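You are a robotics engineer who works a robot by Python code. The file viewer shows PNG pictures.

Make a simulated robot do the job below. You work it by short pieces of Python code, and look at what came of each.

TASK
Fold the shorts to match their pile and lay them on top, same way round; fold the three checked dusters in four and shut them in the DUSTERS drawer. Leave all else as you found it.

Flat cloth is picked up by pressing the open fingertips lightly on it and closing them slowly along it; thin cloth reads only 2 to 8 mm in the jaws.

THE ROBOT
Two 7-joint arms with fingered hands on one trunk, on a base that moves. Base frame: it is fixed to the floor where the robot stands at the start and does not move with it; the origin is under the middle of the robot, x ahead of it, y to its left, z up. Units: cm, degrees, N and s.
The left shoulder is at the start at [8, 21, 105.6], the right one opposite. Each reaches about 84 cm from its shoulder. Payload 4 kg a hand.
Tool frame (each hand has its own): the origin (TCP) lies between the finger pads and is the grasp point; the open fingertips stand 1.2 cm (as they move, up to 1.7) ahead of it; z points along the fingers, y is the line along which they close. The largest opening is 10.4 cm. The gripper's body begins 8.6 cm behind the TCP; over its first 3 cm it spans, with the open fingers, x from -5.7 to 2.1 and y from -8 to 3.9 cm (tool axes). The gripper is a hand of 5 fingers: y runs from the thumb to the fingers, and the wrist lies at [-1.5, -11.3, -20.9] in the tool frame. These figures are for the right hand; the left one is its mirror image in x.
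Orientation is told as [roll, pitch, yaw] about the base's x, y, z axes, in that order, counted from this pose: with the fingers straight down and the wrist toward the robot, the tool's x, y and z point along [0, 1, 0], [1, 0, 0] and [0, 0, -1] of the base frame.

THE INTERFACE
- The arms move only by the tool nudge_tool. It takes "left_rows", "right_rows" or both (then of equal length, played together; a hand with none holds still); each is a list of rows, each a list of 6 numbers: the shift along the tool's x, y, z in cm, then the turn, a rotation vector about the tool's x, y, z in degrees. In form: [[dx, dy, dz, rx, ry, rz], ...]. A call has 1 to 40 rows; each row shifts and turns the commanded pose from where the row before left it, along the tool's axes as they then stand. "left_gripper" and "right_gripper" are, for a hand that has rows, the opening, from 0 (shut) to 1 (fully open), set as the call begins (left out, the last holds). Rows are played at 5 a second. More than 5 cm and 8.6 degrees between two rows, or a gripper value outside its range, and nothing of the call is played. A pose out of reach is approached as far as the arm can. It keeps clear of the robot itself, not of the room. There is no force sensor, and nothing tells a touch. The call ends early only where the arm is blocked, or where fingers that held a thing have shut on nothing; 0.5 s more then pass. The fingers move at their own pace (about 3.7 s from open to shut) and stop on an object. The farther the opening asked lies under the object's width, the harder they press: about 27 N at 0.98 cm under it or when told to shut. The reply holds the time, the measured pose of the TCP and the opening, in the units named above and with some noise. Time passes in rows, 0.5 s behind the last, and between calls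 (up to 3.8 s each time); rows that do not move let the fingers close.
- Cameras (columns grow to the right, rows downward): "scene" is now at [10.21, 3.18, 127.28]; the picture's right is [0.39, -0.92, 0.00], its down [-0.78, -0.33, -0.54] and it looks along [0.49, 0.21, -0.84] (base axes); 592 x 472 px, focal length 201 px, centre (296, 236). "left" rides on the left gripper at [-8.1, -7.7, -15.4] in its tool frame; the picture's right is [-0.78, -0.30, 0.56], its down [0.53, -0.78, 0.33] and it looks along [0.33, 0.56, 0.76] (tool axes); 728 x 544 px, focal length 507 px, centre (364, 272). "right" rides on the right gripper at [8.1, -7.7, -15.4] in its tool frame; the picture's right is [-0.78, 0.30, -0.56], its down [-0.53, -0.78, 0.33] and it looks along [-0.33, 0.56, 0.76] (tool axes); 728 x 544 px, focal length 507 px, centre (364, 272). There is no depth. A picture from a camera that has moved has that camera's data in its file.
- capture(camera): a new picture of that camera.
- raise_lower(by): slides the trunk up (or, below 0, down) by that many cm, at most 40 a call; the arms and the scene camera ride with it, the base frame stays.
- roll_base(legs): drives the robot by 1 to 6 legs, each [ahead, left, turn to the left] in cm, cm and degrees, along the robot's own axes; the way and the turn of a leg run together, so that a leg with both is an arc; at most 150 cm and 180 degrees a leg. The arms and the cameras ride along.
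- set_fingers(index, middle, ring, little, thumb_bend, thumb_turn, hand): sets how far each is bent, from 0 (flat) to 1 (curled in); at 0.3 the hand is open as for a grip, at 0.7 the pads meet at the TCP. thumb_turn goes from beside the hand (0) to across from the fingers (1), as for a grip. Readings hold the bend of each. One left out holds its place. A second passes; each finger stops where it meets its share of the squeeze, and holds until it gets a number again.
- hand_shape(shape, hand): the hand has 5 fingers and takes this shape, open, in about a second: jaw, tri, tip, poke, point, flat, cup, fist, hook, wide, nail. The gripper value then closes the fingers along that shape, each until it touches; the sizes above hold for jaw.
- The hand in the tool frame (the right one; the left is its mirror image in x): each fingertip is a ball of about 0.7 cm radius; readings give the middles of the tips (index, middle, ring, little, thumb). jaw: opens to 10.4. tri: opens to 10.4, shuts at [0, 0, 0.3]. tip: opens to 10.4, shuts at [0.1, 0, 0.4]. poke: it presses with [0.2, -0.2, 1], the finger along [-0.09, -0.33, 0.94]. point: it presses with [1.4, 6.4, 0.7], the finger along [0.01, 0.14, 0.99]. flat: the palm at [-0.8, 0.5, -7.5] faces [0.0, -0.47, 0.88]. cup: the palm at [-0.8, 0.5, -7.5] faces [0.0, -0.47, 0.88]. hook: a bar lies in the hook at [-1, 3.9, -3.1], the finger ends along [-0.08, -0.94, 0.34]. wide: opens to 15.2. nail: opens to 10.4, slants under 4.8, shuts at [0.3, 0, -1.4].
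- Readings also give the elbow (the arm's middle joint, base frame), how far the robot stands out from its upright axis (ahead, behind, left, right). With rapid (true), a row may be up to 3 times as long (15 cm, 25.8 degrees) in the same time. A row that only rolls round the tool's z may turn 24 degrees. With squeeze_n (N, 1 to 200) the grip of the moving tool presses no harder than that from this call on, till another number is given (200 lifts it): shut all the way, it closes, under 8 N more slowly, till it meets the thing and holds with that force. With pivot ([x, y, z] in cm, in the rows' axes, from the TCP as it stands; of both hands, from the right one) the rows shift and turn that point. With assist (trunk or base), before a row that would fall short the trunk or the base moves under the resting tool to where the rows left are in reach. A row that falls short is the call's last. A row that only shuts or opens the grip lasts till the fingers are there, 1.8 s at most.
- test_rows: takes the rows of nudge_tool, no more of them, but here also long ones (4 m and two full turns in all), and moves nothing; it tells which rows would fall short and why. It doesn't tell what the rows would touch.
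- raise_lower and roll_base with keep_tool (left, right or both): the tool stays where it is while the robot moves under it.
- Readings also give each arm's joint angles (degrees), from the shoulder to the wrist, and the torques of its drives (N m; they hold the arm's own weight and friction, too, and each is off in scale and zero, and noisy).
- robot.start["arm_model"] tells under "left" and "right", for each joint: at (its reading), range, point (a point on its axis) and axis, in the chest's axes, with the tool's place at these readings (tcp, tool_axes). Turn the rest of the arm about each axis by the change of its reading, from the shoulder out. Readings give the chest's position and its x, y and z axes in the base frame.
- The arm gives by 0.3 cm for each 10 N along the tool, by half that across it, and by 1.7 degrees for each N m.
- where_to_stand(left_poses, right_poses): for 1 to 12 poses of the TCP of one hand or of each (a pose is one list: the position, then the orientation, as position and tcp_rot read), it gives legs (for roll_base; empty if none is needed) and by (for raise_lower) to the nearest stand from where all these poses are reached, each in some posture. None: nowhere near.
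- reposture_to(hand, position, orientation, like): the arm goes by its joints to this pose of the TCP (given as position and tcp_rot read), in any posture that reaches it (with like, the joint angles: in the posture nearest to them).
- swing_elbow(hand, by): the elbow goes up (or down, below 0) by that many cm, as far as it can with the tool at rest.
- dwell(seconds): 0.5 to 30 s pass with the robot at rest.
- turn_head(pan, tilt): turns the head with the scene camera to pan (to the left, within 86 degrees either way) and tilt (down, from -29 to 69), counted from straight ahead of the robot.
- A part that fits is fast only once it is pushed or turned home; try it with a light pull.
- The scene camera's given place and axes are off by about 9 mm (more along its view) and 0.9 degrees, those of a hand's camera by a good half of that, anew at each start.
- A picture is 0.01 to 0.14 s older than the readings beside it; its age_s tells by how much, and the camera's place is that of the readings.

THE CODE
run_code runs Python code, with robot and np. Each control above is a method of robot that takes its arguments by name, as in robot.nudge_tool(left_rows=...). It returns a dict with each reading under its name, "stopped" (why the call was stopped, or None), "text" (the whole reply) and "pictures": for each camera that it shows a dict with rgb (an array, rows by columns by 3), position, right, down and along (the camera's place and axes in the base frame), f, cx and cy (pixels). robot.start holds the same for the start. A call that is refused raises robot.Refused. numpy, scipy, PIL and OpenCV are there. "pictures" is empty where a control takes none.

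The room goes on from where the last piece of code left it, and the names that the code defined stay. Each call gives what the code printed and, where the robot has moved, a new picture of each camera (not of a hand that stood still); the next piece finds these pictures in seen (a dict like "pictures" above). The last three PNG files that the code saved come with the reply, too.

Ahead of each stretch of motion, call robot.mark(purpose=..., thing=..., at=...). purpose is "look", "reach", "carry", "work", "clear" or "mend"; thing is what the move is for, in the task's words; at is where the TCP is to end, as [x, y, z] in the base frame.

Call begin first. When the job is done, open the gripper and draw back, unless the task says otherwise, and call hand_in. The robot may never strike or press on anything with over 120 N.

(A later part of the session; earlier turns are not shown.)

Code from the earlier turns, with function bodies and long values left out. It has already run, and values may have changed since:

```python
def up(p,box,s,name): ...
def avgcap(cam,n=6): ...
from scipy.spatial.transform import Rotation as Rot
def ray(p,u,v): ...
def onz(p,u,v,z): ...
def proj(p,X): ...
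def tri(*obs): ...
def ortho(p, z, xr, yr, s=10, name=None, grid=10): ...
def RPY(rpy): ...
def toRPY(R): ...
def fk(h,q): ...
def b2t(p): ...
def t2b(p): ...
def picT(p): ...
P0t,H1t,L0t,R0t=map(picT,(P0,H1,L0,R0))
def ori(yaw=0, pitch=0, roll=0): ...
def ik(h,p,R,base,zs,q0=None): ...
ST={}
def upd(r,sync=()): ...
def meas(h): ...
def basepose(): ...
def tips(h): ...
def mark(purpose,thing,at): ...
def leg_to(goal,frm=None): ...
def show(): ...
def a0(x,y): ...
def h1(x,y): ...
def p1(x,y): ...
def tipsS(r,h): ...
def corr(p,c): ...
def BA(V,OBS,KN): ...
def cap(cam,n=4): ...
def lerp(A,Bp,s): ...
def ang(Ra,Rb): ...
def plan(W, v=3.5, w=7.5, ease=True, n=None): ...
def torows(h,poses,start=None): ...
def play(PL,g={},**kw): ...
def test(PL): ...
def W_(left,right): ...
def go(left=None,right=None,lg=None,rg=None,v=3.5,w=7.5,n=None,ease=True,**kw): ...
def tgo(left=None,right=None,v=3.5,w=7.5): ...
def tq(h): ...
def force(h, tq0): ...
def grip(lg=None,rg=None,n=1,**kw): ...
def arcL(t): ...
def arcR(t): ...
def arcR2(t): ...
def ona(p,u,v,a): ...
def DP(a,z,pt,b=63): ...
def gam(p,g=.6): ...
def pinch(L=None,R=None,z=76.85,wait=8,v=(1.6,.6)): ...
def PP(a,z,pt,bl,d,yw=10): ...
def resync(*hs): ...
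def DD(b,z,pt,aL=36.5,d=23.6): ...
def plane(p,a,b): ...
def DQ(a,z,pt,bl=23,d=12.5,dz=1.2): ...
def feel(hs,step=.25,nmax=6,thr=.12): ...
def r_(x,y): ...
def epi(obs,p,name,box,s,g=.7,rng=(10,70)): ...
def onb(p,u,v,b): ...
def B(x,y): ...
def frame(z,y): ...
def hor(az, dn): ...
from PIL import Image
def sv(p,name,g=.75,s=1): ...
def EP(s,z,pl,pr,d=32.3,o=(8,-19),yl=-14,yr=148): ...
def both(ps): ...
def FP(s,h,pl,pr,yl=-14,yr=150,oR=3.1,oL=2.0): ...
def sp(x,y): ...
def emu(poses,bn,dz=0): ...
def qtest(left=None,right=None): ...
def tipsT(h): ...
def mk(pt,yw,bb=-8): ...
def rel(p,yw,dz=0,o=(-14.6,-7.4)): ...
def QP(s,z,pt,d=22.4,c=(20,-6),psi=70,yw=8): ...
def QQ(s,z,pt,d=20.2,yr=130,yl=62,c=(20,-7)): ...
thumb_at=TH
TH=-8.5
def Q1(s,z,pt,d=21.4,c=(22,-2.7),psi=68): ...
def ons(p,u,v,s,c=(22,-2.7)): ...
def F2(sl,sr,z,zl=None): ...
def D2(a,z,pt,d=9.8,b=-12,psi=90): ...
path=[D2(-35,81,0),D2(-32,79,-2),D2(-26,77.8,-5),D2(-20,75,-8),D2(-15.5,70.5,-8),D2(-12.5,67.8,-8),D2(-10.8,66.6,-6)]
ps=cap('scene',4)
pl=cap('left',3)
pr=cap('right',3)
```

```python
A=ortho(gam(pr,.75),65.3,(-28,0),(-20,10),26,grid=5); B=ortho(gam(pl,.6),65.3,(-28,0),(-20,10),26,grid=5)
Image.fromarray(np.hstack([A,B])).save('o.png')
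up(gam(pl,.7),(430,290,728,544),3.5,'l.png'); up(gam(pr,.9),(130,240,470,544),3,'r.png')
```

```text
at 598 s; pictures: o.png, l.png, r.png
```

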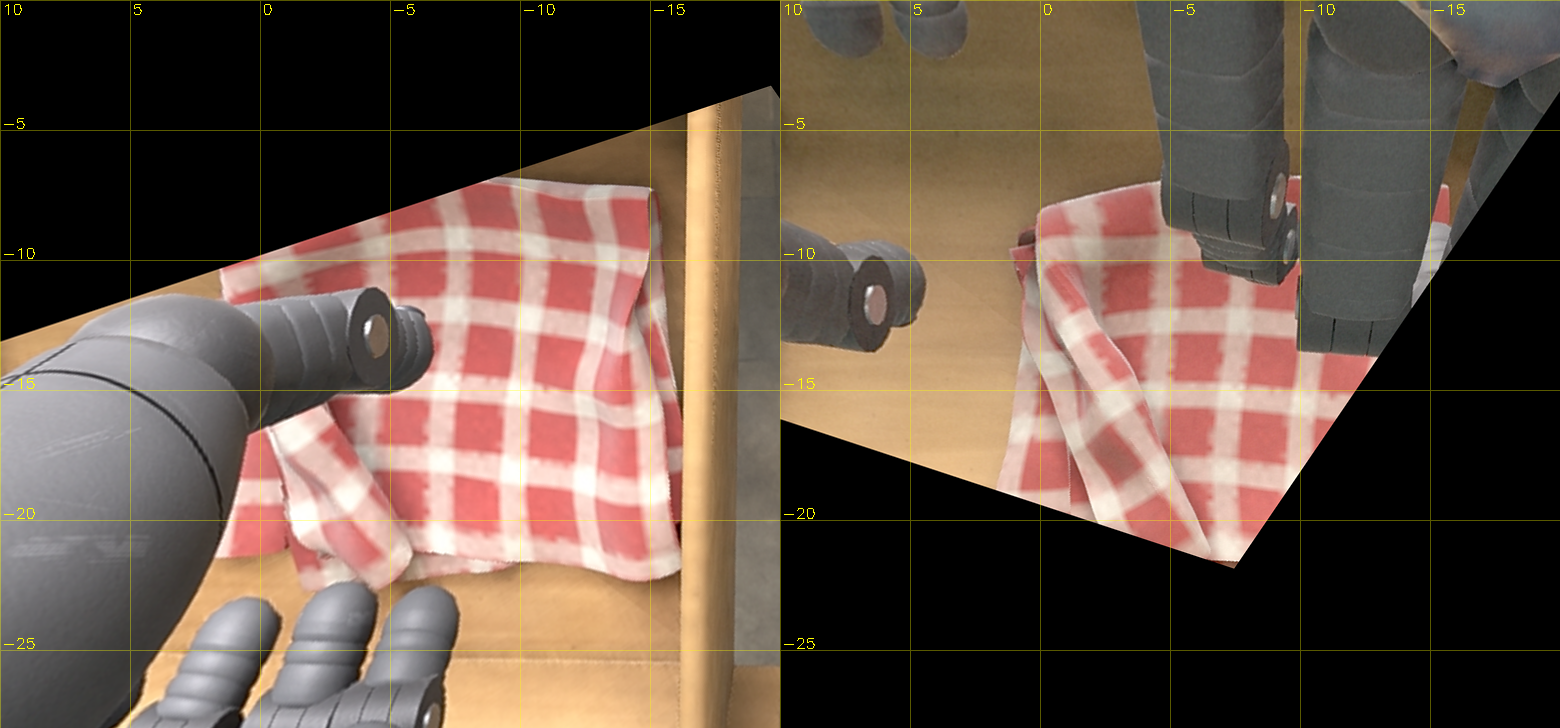

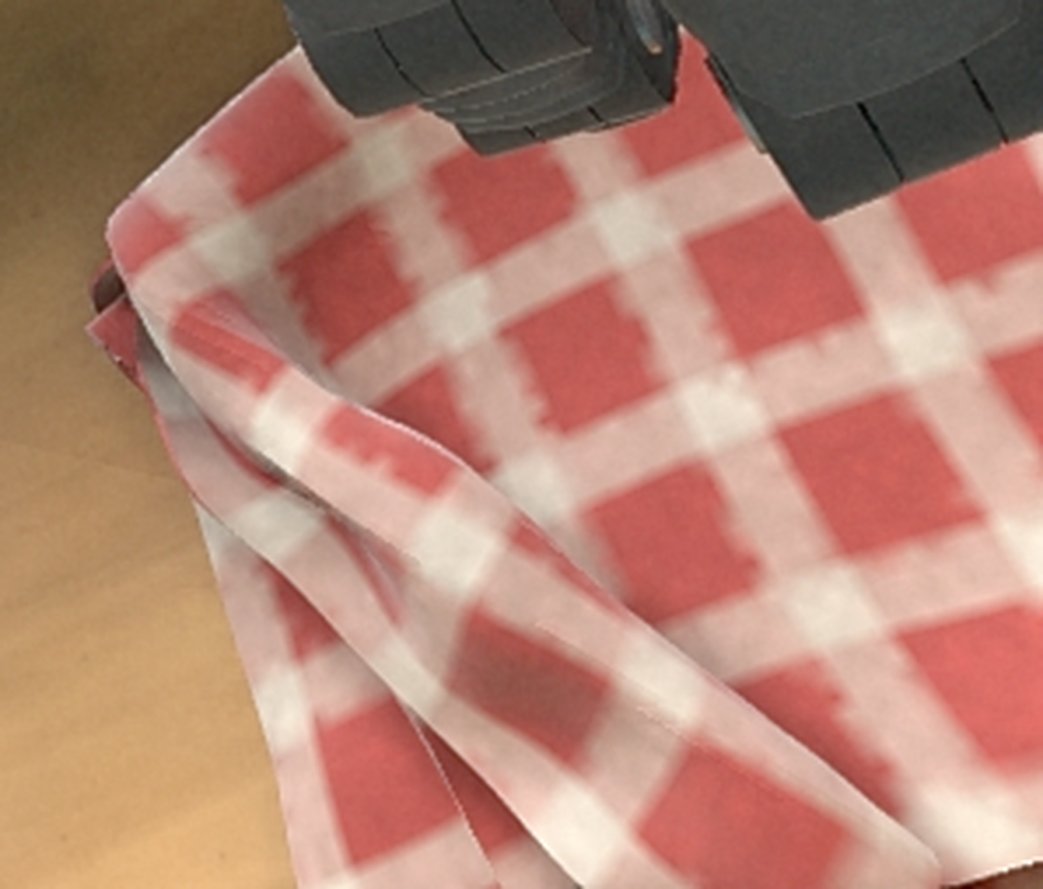

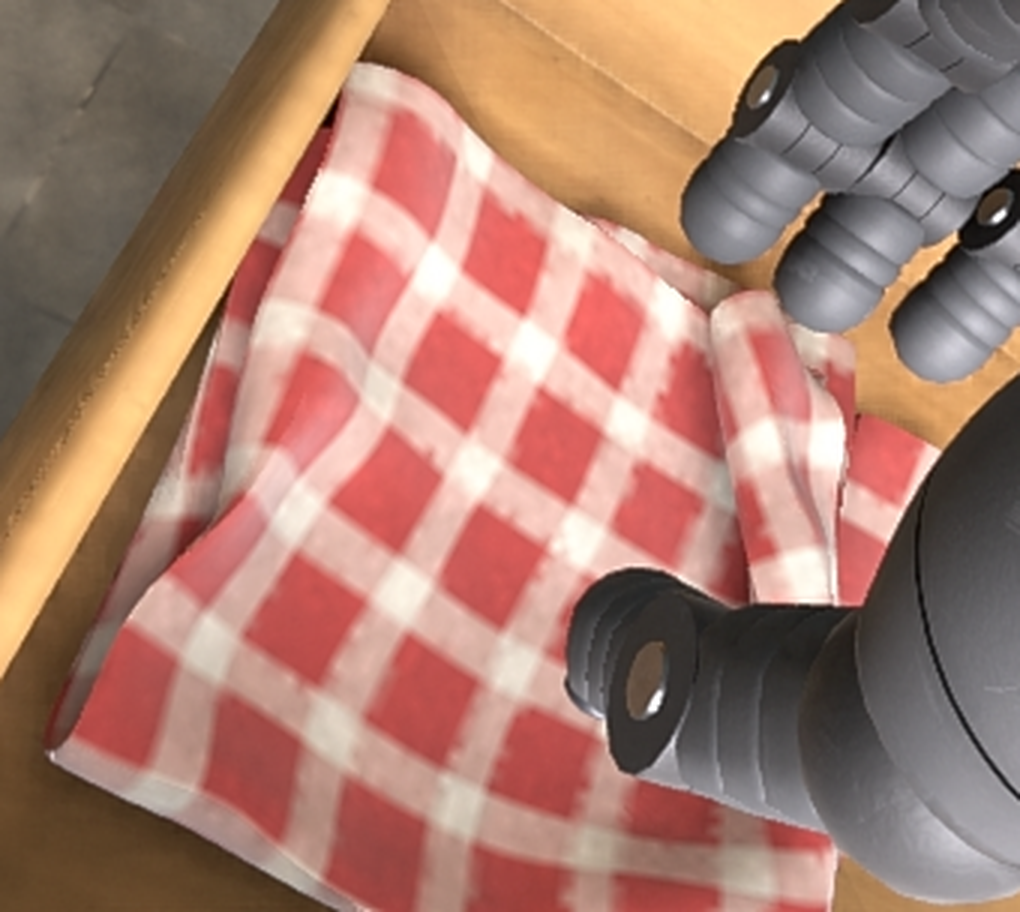

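```python
L=lambda x,y:(pl,430+x/3.5,290+y/3.5); Rr=lambda x,y:(pr,130+x/3,240+y/3)
print('roll x1',tri(L(660,680),Rr(765,440)))
print('roll x2',tri(L(450,550),Rr(800,575)))
print('flat',tri(L(835,600),Rr(580,535)))
print('flat',tri(L(915,340),Rr(510,675)))
print('end',tri(L(1000,830),Rr(668,305)))
print('rollend',tri(L(935,865),Rr(713,312)))
print(tips('left'),tips('right'))
```

```text
roll x1 (array([-18.16,  -4.79,  67.44]), [0.14, 0.14])
roll x2 (array([-15.7 ,  -3.19,  67.75]), [0.13, 0.13])
flat (array([-17.02,  -6.21,  61.57]), [1.12, 1.12])
flat (array([-13.6 ,  -8.69,  64.64]), [2.23, 2.23])
end (array([-20.97,  -7.21,  65.32]), [0.25, 0.25])
rollend (array([-21.06,  -6.36,  66.  ]), [0.23, 0.23])
[[ -9.53  -1.98  79.53]
 [ -9.69  -0.24  79.54]
 [-12.82   1.41  85.42]
 [-12.99   2.5   86.12]
 [-14.87  -1.15  79.66]] [[-14.54 -13.58  79.63]
 [-14.54 -11.83  79.59]
 [-14.61 -10.16  79.94]
 [-14.73  -8.66  81.18]
 [ -9.28 -12.92  79.7 ]]
at 598 s; pictures: none, as the robot has not moved
```

```python
RL=ori(0,5,-20); print(RL[:,2])
Lp=lambda a,b,z:thumb_at((a,b,z),RL,4.9)
Rp=lambda z:((-13,-13.6,z),ori(180,0))
W=dict(left=[Lp(-19.3,-6.5,73),Lp(-19.3,-7.7,68.3),Lp(-19.3,-7.7,66.7)],right=[Rp(72),Rp(67.3),Rp(66.0)])
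print(qtest(**W))
mark('mend','red checked duster',Lp(-18.8,3.5,66.4)[0])
T0={h:tq(h) for h in('left','right')}
go(**W,lg=.8,v=[2.2,1.6,.7])
for h in T0: print(h,force(h,T0[h]),tips(h))
pl=cap('left',3); pr=cap('right',3)
```

```text
[ 0.08 -0.34 -0.94]
every row is in reach
left [-0.94  3.63  0.78] [[ -9.76  -8.6   67.71]
 [ -9.71  -6.9   67.11]
 [-15.69  -3.39  71.54]
 [-15.89  -2.13  71.81]
 [-19.5   -7.7   66.59]]
right [-0.85  1.89 -0.69] [[-15.51 -14.17  65.63]
 [-15.51 -12.42  65.59]
 [-15.58 -10.75  65.94]
 [-15.71  -9.25  67.18]
 [-10.25 -13.51  65.7 ]]
at 601 s; pictures: scene, right, left
```

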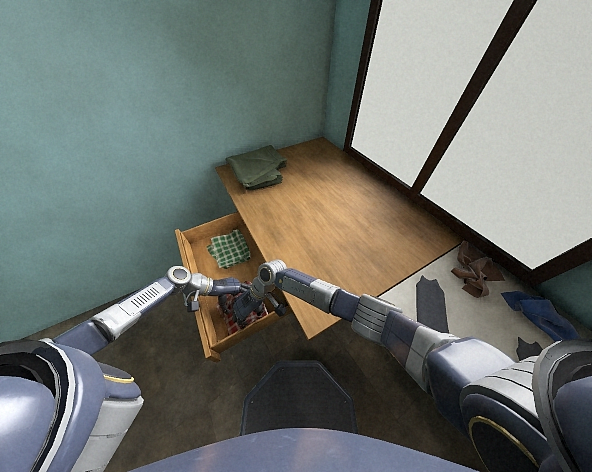

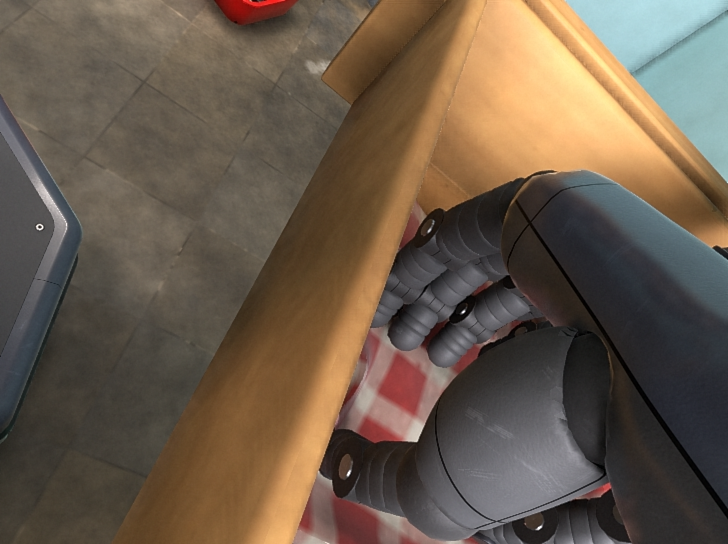

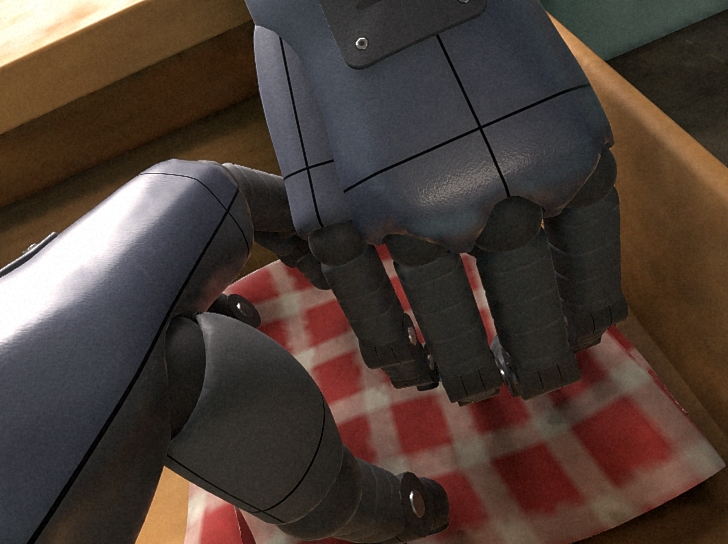

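```python
go(left=[Lp(-19.2,-6.8,66.65),Lp(-19,0,66.55),Lp(-18.8,4,66.4),Lp(-20,6,70),Lp(-21,6,77)],right=[Rp(65.8)]*5,v=[.5,1.1,1.1,2,3])
for h in T0: print(h,force(h,T0[h]))
ps=cap('scene',4); pl=cap('left',3)
up(gam(ps,.8),(190,260,300,360),9,'s.png'); ortho(gam(pl,.6),65.3,(-28,0),(-20,10),26,'o.png',grid=5)
```

```text
left [ 3.33  0.44 -3.24]
right [-1.46  2.4   1.01]
at 605 s; pictures: scene, right, left, s.png, o.png
```

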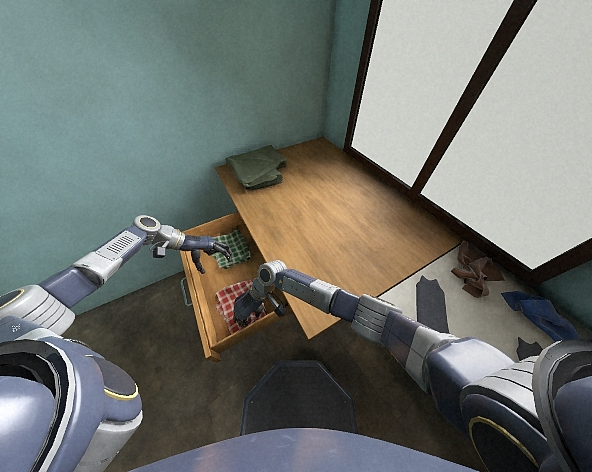

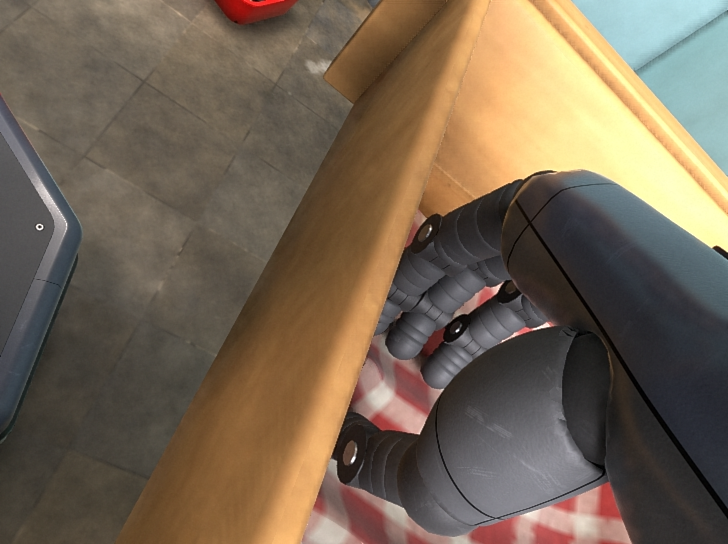

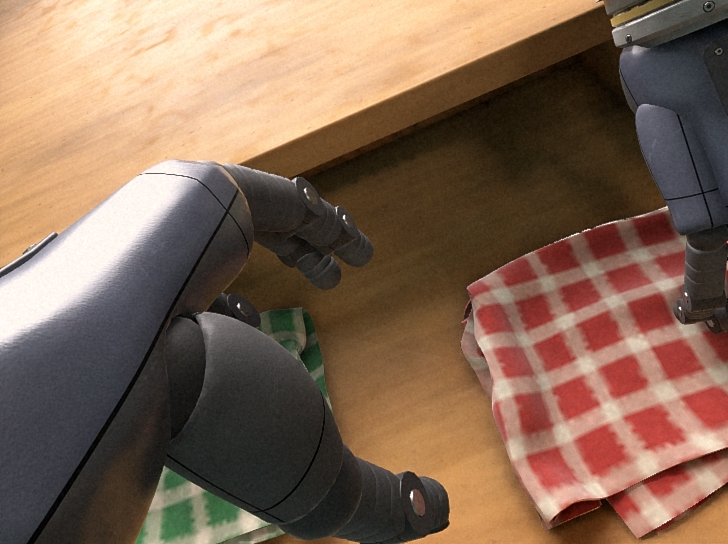

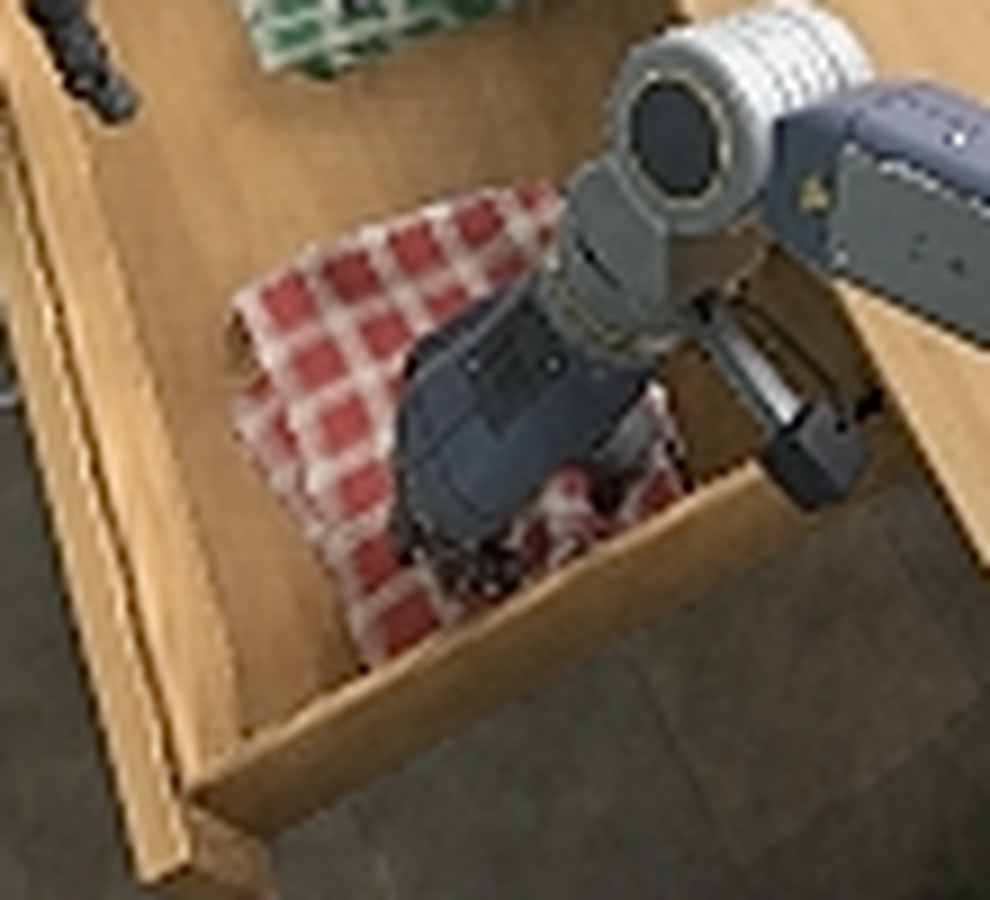

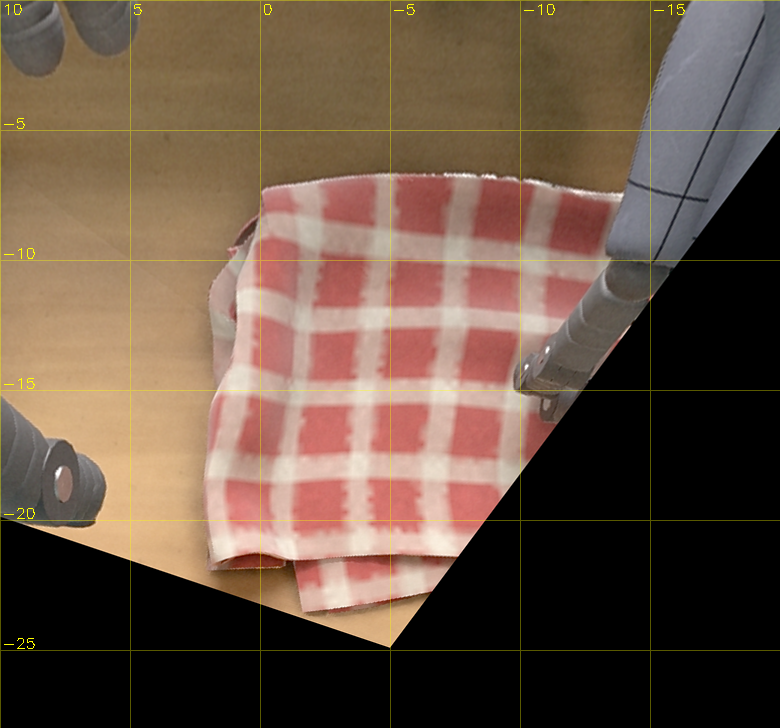

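```python
for h in('left','right'):
    print(h,np.round(robot.start[h+'_joint angles']),robot.start[h+'_position'] if h+'_position' in robot.start else '')
    m=robot.start['arm_model'][h]; print(m)
print(list(ST.keys()))
show()
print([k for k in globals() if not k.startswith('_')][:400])
```

```text
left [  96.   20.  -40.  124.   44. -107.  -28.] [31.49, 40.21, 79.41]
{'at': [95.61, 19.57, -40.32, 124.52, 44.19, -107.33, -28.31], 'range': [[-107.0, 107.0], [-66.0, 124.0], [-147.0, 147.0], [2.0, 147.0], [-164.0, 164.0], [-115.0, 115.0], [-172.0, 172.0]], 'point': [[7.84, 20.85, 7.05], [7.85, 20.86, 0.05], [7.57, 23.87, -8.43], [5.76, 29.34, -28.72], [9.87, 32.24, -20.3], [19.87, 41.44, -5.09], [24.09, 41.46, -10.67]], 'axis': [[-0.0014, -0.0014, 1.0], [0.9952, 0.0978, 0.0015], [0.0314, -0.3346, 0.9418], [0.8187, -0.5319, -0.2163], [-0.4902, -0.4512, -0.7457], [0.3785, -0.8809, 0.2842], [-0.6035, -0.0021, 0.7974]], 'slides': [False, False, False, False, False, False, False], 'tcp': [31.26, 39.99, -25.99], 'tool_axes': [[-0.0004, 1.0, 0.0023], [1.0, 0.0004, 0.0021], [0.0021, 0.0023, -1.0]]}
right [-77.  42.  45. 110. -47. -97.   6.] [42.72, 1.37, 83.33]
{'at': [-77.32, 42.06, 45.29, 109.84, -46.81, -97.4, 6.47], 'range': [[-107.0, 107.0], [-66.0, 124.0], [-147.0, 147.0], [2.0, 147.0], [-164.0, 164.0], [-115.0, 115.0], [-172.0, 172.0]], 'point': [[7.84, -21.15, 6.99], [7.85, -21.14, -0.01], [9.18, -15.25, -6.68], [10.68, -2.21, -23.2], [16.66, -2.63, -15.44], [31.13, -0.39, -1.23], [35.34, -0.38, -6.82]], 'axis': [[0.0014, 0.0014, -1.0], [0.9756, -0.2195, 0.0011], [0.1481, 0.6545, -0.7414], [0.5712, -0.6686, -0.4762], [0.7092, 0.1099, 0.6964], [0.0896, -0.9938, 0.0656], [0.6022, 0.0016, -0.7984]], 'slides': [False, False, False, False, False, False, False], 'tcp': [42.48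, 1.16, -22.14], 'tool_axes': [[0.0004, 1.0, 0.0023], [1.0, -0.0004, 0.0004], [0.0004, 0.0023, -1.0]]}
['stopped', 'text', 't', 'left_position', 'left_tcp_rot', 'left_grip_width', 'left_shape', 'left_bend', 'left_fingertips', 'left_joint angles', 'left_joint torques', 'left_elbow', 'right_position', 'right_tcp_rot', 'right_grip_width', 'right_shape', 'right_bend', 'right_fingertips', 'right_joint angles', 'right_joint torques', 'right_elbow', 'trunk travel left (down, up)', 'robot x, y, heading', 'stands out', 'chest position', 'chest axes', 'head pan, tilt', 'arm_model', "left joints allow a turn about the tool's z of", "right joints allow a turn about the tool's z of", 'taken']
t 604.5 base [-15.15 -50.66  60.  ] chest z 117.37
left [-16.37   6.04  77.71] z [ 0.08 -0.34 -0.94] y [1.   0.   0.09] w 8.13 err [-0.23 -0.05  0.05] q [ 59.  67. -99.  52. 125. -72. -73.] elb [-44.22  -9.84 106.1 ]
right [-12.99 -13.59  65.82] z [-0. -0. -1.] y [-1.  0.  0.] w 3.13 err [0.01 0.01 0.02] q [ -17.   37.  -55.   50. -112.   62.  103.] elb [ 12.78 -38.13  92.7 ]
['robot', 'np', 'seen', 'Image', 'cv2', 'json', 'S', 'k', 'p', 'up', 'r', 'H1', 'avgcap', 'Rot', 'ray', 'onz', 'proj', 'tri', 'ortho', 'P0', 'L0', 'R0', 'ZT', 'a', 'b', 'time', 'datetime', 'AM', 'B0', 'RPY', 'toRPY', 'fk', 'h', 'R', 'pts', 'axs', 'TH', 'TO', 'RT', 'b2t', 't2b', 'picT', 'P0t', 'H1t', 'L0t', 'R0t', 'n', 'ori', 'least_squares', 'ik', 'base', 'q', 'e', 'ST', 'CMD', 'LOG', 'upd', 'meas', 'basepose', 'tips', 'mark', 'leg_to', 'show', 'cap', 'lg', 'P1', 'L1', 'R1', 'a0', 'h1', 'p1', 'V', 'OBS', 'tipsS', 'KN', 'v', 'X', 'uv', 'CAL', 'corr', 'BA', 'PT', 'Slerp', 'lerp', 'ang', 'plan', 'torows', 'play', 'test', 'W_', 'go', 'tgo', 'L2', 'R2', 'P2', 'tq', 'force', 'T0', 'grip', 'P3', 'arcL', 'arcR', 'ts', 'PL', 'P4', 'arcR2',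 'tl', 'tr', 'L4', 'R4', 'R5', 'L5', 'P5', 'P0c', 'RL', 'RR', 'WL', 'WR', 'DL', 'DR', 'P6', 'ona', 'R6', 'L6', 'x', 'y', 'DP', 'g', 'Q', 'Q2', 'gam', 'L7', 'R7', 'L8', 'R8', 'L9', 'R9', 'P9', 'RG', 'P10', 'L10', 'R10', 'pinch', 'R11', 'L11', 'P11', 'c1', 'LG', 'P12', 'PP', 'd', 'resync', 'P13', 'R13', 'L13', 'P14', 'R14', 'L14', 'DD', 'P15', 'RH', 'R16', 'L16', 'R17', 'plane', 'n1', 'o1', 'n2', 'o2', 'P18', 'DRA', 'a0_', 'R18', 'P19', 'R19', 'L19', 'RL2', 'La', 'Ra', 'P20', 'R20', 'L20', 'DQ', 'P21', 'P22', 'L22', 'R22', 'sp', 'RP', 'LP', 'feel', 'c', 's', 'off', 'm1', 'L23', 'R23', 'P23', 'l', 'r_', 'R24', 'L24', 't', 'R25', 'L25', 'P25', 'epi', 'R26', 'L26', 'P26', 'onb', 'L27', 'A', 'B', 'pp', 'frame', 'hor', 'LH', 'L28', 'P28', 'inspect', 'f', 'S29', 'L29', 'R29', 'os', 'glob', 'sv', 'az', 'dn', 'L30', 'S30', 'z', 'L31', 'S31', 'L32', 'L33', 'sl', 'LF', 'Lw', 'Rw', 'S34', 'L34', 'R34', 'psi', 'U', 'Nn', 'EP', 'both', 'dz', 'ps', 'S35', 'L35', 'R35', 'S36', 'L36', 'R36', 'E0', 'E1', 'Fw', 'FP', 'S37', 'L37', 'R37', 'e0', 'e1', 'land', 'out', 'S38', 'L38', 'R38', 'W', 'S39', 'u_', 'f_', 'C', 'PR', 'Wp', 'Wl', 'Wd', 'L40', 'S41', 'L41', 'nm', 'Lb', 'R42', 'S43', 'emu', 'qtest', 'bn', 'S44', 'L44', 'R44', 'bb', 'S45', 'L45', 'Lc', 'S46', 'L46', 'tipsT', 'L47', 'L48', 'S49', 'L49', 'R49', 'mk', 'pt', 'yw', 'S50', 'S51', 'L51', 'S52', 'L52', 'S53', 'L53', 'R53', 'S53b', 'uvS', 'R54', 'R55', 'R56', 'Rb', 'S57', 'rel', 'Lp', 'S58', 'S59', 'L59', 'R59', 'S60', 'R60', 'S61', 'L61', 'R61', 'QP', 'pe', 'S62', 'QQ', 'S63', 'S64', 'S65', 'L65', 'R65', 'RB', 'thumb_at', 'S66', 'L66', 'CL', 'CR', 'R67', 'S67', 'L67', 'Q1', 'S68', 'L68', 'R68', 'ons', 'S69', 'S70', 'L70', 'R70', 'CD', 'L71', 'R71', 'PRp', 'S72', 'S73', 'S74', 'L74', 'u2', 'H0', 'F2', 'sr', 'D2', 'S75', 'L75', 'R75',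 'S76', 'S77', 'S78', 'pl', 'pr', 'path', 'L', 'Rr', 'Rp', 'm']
at 605 s; pictures: none, as the robot has not moved
```

```python
for nm in ['H1t','P0t','P1','P13','P14','P15','P21','P22']:
    p=globals()[nm]
    try: print(nm,p['position'],p['along'],proj(p,np.array([40,-165,76.])))
    except Exception as e: print(nm,e)
sv(H1t,'h1.png',.8,2)
```

```text
H1t [-31.93 -34.5  129.58] [ 0.63 -0.39 -0.67] [408.03 165.1 ]
P0t [-33.37 -25.63 127.28] [ 0.46  0.28 -0.84] [1133.53  430.95]
P1 [ -9.52  17.32 138.02] [ 0.61 -0.04 -0.79] [706.27 211.51]
P13 [-16.02   6.68 142.2 ] [ 0.62  0.01 -0.78] [700.02 226.16]
P14 [-11.83   1.29 142.17] [ 0.61 -0.1  -0.78] [607.44 191.34]
P15 [-11.93   1.42 142.24] [ 0.62 -0.1  -0.78] [606.81 191.64]
P21 [-45.18  16.04 148.24] [ 0.62  0.01 -0.78] [635.95 194.73]
P22 [-45.19  16.04 148.26] [ 0.62  0.01 -0.78] [635.94 194.77]
at 605 s; pictures: h1.png
```

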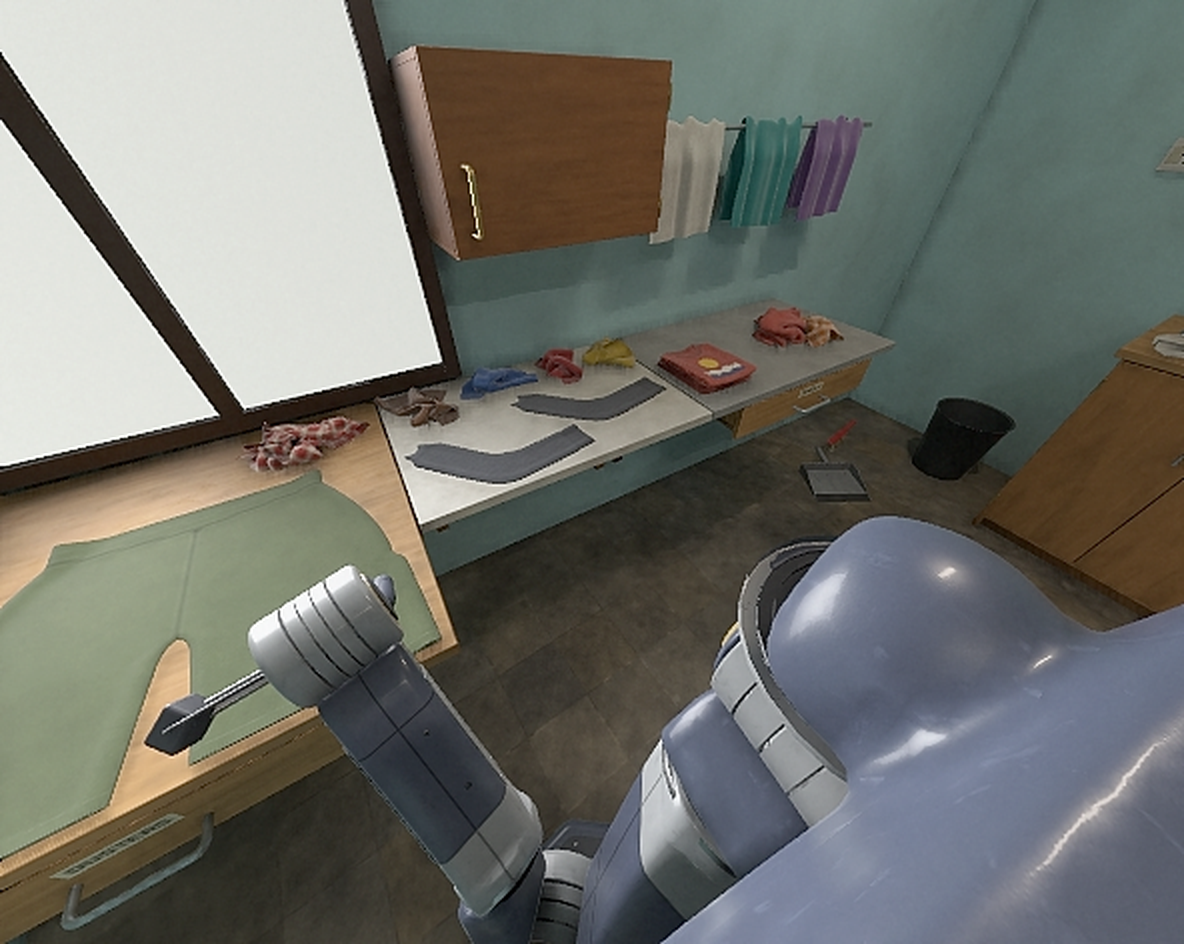

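```python
for nm,u,v,z in [('pan',800,465,2),('pan',808,500,2),('pan',870,500,2),('pan',858,465,2),('brush',855,425,2),('bin',912,465,0),('bin',950,478,0),('bin',965,465,0),('cab',975,522,0),('cab',1150,615,0),('wall corner',850,398,0),('wall',1010,478,0),('gtable',895,344,76),('gtable',712,415,76),('orange',808,345,76),('orange',842,338,76),('orange',820,320,79),('red',755,335,76),('red',785,347,76)]:
    print(nm,onz(H1t,u/2,v/2,z))
print(ST['stands out'],ST['trunk travel left (down, up)'])
bp=basepose()
def rel_(p,R,b=None):
    b=basepose() if b is None else b
    Rz=Rot.from_euler('z',b[2],degrees=True).as_matrix(); return (Rz@np.array(p,float)+[b[0],b[1],0],Rz@R)
for h,p,R in [('left',(36,22,98),ori(-10,20)),('right',(38,-20,98),ori(10,20))]:
    P,RR_=rel_(p,R); q,e,pts=ik(h,P,RR_,bp,117.3); print(h,P,q,e,pts[3])
```

```text
pan [  40.73 -197.41    2.  ]
pan [  23.51 -180.4     2.  ]
pan [   9.26 -203.83    2.  ]
pan [  26.08 -221.51    2.  ]
brush [  46.86 -251.55    2.  ]
bin [  13.13 -247.24    0.  ]
bin [  -1.41 -253.04    0.  ]
bin [  -0.48 -269.64    0.  ]
cab [ -20.91 -232.21    0.  ]
cab [ -73.01 -236.4     0.  ]
wall corner [  66.6  -278.82    0.  ]
wall [ -16.29 -277.5     0.  ]
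gtable [  20.59 -176.75   76.  ]
gtable [  21.24 -100.43   76.  ]
orange [  34.12 -153.     76.  ]
orange [  31.83 -166.7    76.  ]
orange [  40.52 -165.94   79.  ]
red [  47.77 -144.77   76.  ]
red [  36.86 -145.75   76.  ]
[57.0, 27.0, 53.0, 29.0] [-54.8, 29.2]
left [-16.2   -8.48  98.  ] [ 73.41   5.62 -44.17 144.    36.91 -96.95 -16.38] 1.4624176178839199 [-31.35 -33.24  87.35]
right [ 21.17 -27.75  98.  ] [ -59.27   22.81   81.71  144.     11.93 -101.91  -34.49] 0.7674797919175467 [ -0.21 -45.43  89.54]
at 605 s; pictures: none, as the robot has not moved
```

```python
TL=rel_((42,24,96),ori(-15,20)); TR=rel_((44,-20,98),ori(0,20))
q,e,pts=ik('right',*TR,bp,117.3); print(q,e); qR=q
q,e,pts=ik('left',*TL,bp,117.3); print(q,e)
W=dict(left=[((-17,6,83),ori(10,10,-10)),((-16,0,92),ori(30,15)),TL],right=[((-13,-13.4,72),ori(180,0)),((-12,-14,84),ori(176,0)),((-5,-18,92),ori(160,0))])
print(qtest(**W))
```

```text
[-57.48  22.87  64.62 136.18  -6.9  -89.24 -20.08] 0.0018109515573735803
[ 77.18  12.17 -52.62 132.71  38.81 -86.2  -18.34] 0.0005888671284960673
every row is in reach
at 605 s; pictures: scene
```

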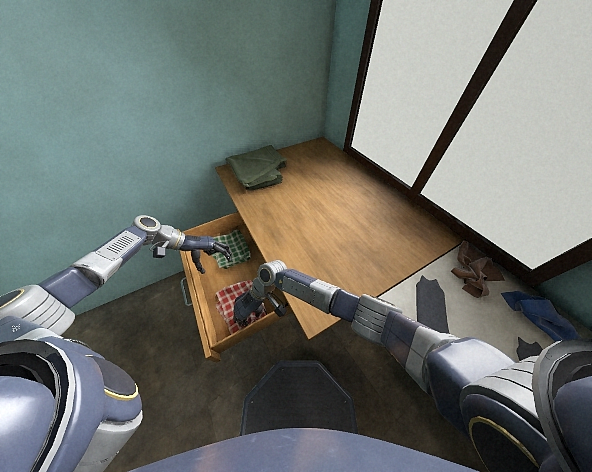

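```python
mark('clear','red checked duster',TR[0])
go(**W,rg=.45,lg=.5,v=[2.5,3.5,3.5])
RTb=Rot.from_euler('z',TH,degrees=True).as_matrix()
print(t2b(meas('right')[0]),ST['right_position'],toRPY(RTb@meas('right')[1]),ST['right_tcp_rot'])
r=robot.reposture_to(hand='right',position=[float(x) for x in t2b(TR[0])],orientation=[float(x) for x in toRPY(RTb@TR[1])],like=[float(x) for x in qR]); upd(r); print(r['text'][:300])
resync(); show()
ps=cap('scene',6); up(gam(ps,.8),(180,210,300,360),7,'s.png'); ortho(gam(ps,.8),65.3,(-30,5),(-22,36),16,'o.png',grid=5)
```

```text
[39.45  6.52 92.03] [39.45, 6.52, 92.03] [  0.2   0.1 151.5] [0.2, 0.1, 151.5]
t: 615.4
left_position: [31.73, 23.55, 96.0]
left_tcp_rot: [0.1, -19.8, 36.5]
left_grip_width: 5.1
left_shape: tri
left_bend: [0.5, 0.5, 0.95, 0.96, 0.5, 1.0]
left_fingertips: [[-0.83, 3.26, 0.4], [0.88, 3.28, 0.48], [2.48, -0.67, -5.48], [3.67, -0.78, -6.09], [0.02, -3.37, 0.31]]
left_joint angles:
t 615.4 base [-15.15 -50.66  60.  ] chest z 117.28
left [-15.09  -2.31  96.  ] z [ 0.24  0.24 -0.94] y [0.67 0.67 0.34] w 5.1 err [0. 0. 0.] q [  98.   77. -102.  134.   43.  -40.   36.] elb [-56.97 -24.08 110.8 ]
right [ 24.17 -22.58  98.02] z [ 0.17  0.29 -0.94] y [0.47 0.81 0.34] w 4.7 err [0. 0. 0.] q [-70.  58.  90. 137. -19. -82. -56.] elb [-10.7  -35.98 101.6 ]
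at 615 s; pictures: scene, right, left, s.png, o.png
```

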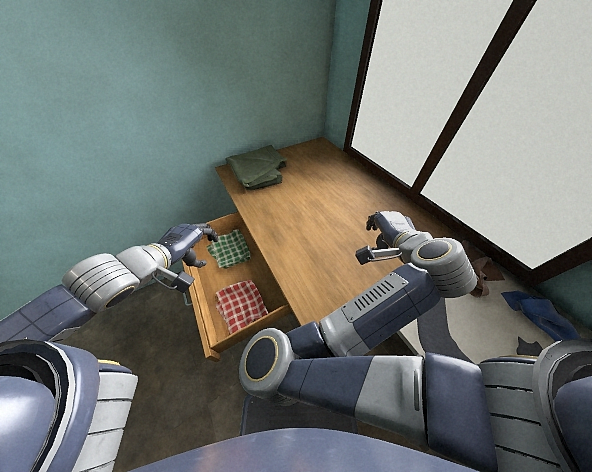

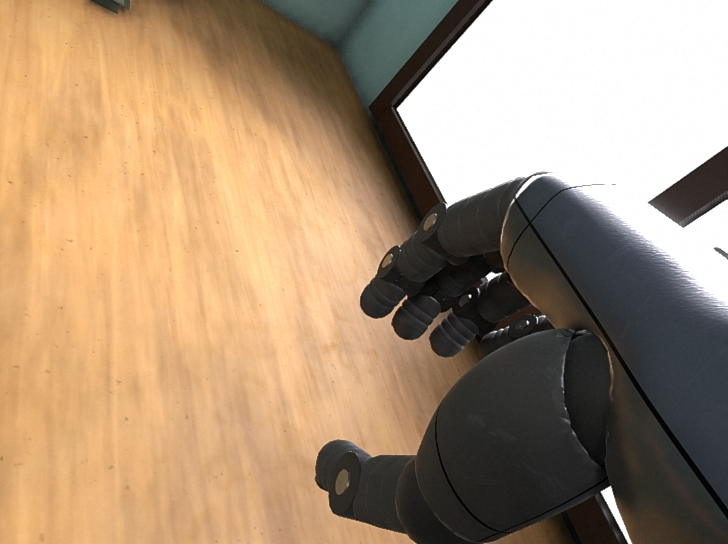

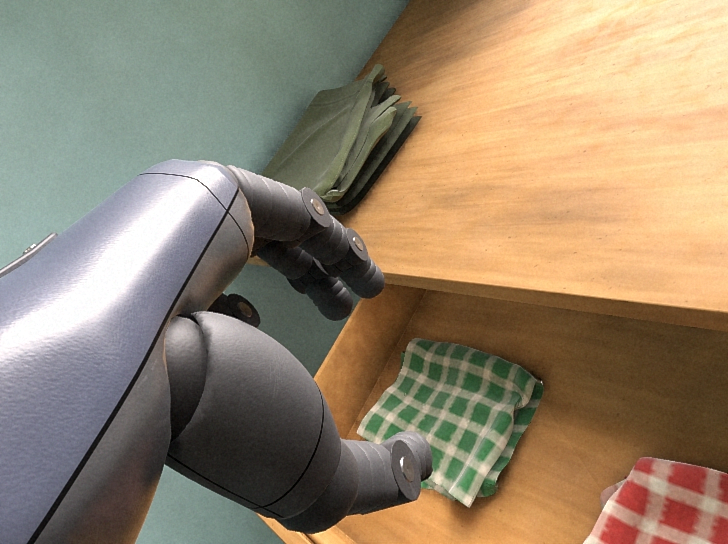

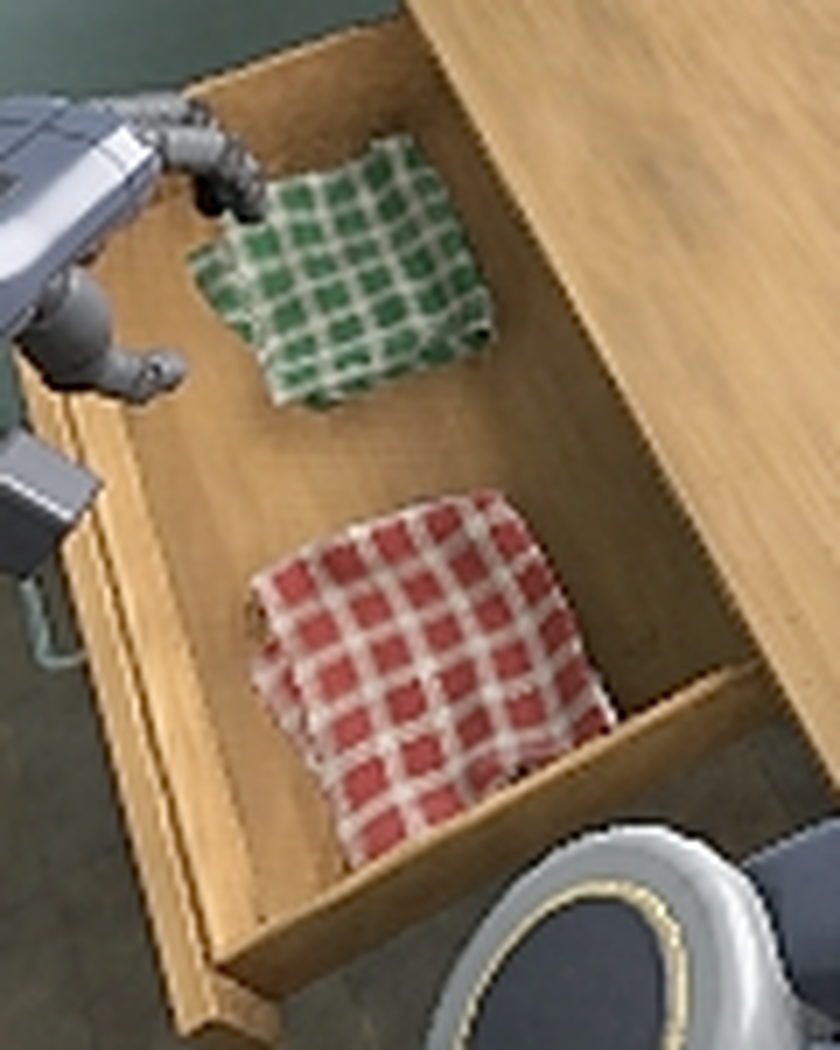

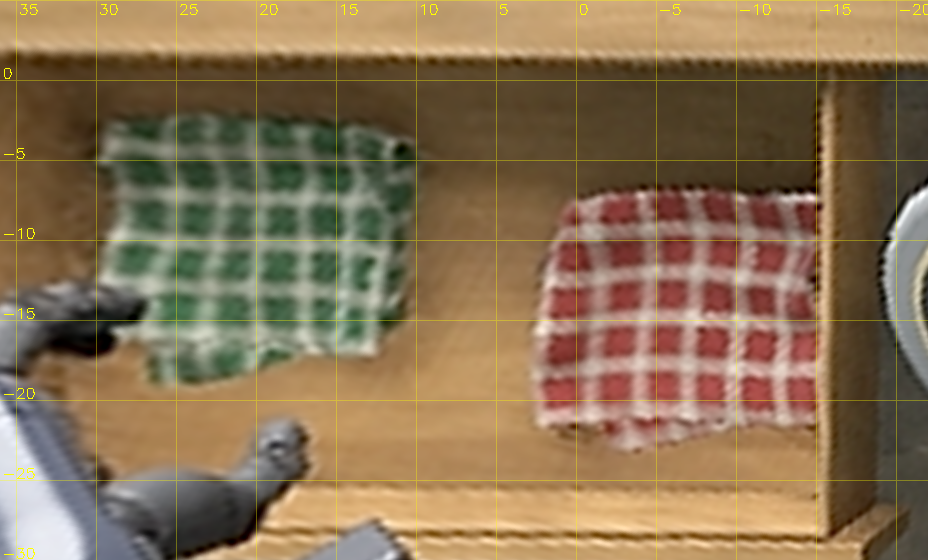

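```python
g1=(-24,-92,20); g2=(-15,-133,-20)
mark('reach','orange checked duster',(20,-166,98))
r=robot.roll_base(legs=[leg_to(g1),leg_to(g2,g1)]); upd(r); print(r['stopped']); resync(); show()
ps=cap('scene',8); pr=cap('right',3); pl=cap('left',3); sv(ps,'s.png',.7,2); sv(pr,'r.png',.65); sv(pl,'l.png',.65)
```

```text
None
t 620.4 base [ -14.59 -133.25  -20.4 ] chest z 117.28
left [  33.16 -124.63   95.97] z [ 0.28 -0.19 -0.94] y [ 0.77 -0.54  0.34] w 5.1 err [0. 0. 0.] q [  98.   77. -102.  134.   43.  -40.   36.] elb [  4.45 -87.3  110.8 ]
right [  19.98 -166.77   98.1 ] z [ 0.32 -0.12 -0.94] y [ 0.88 -0.32  0.34] w 4.7 err [0. 0. 0.] q [-70.  58.  90. 137. -19. -81. -55.] elb [   0.64 -134.89  101.6 ]
at 620 s; pictures: scene, right, left, s.png, r.png, l.png
```

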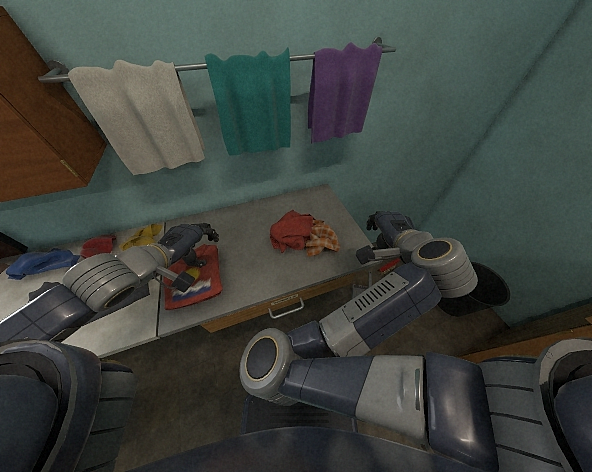

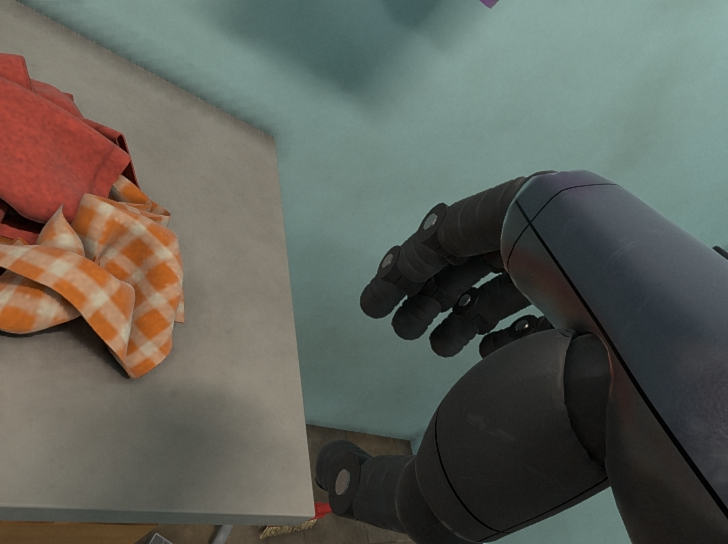

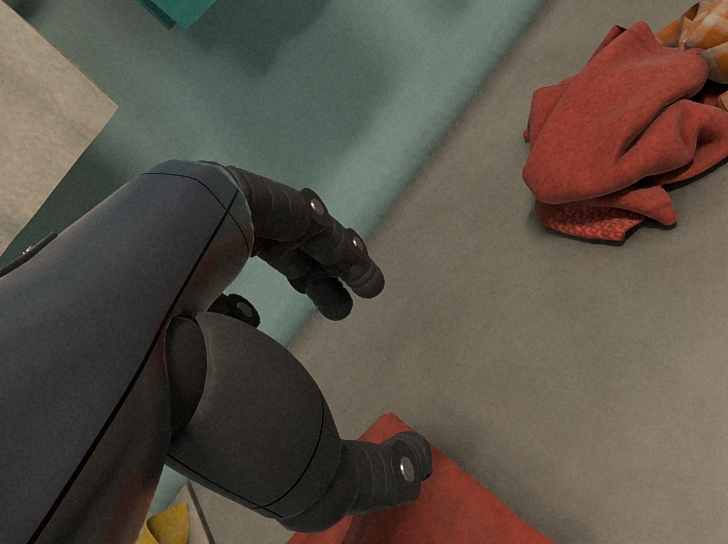

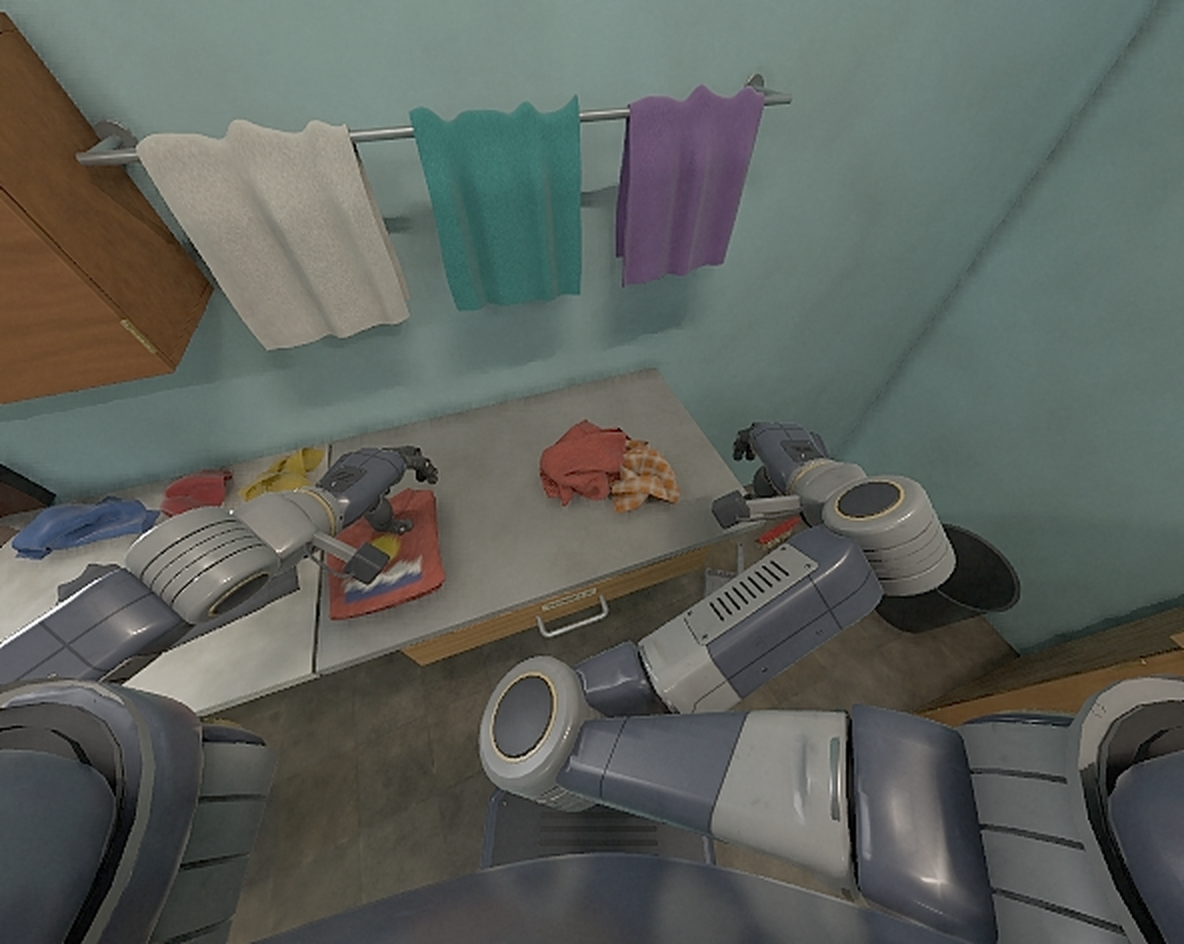

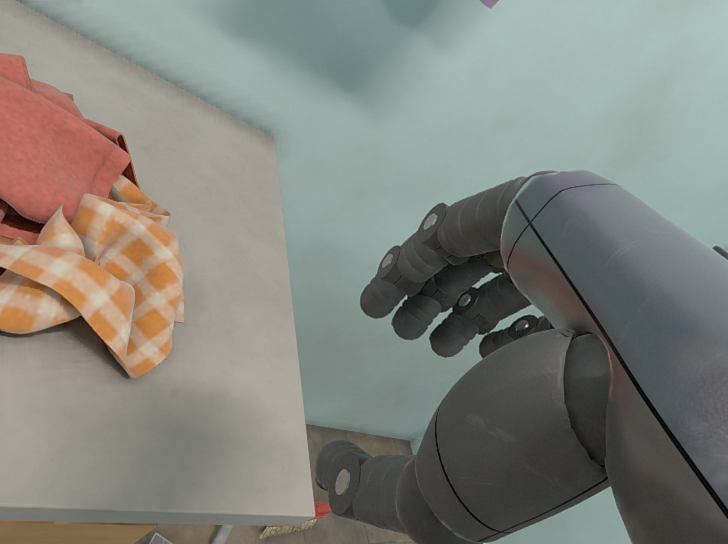

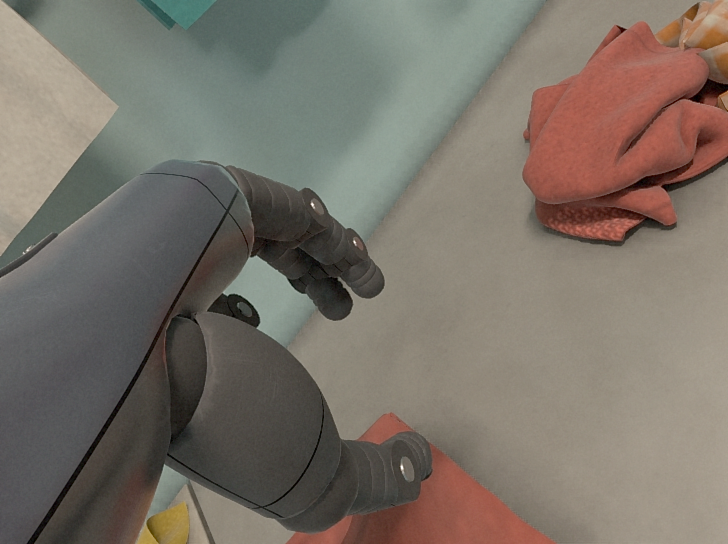

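```python
S80,R80,L80=ps,cap('right',8),cap('left',8)
up(gam(S80,.65),(260,200,350,270),12,'s.png'); up(gam(R80,.7),(0,140,220,400),4.5,'r.png'); up(gam(L80,.6),(560,0,728,160),6,'l.png')
print(tri((S80,339,250),(R80,133,377)))
print(tri((S80,328,184.5),(R80,275,137)))
```

```text
(array([  27.99, -163.9 ,   82.37]), [0.35, 0.35])
(array([  68.59, -179.82,   77.54]), [0.01, 0.01])
at 620 s; pictures: s.png, r.png, l.png
```

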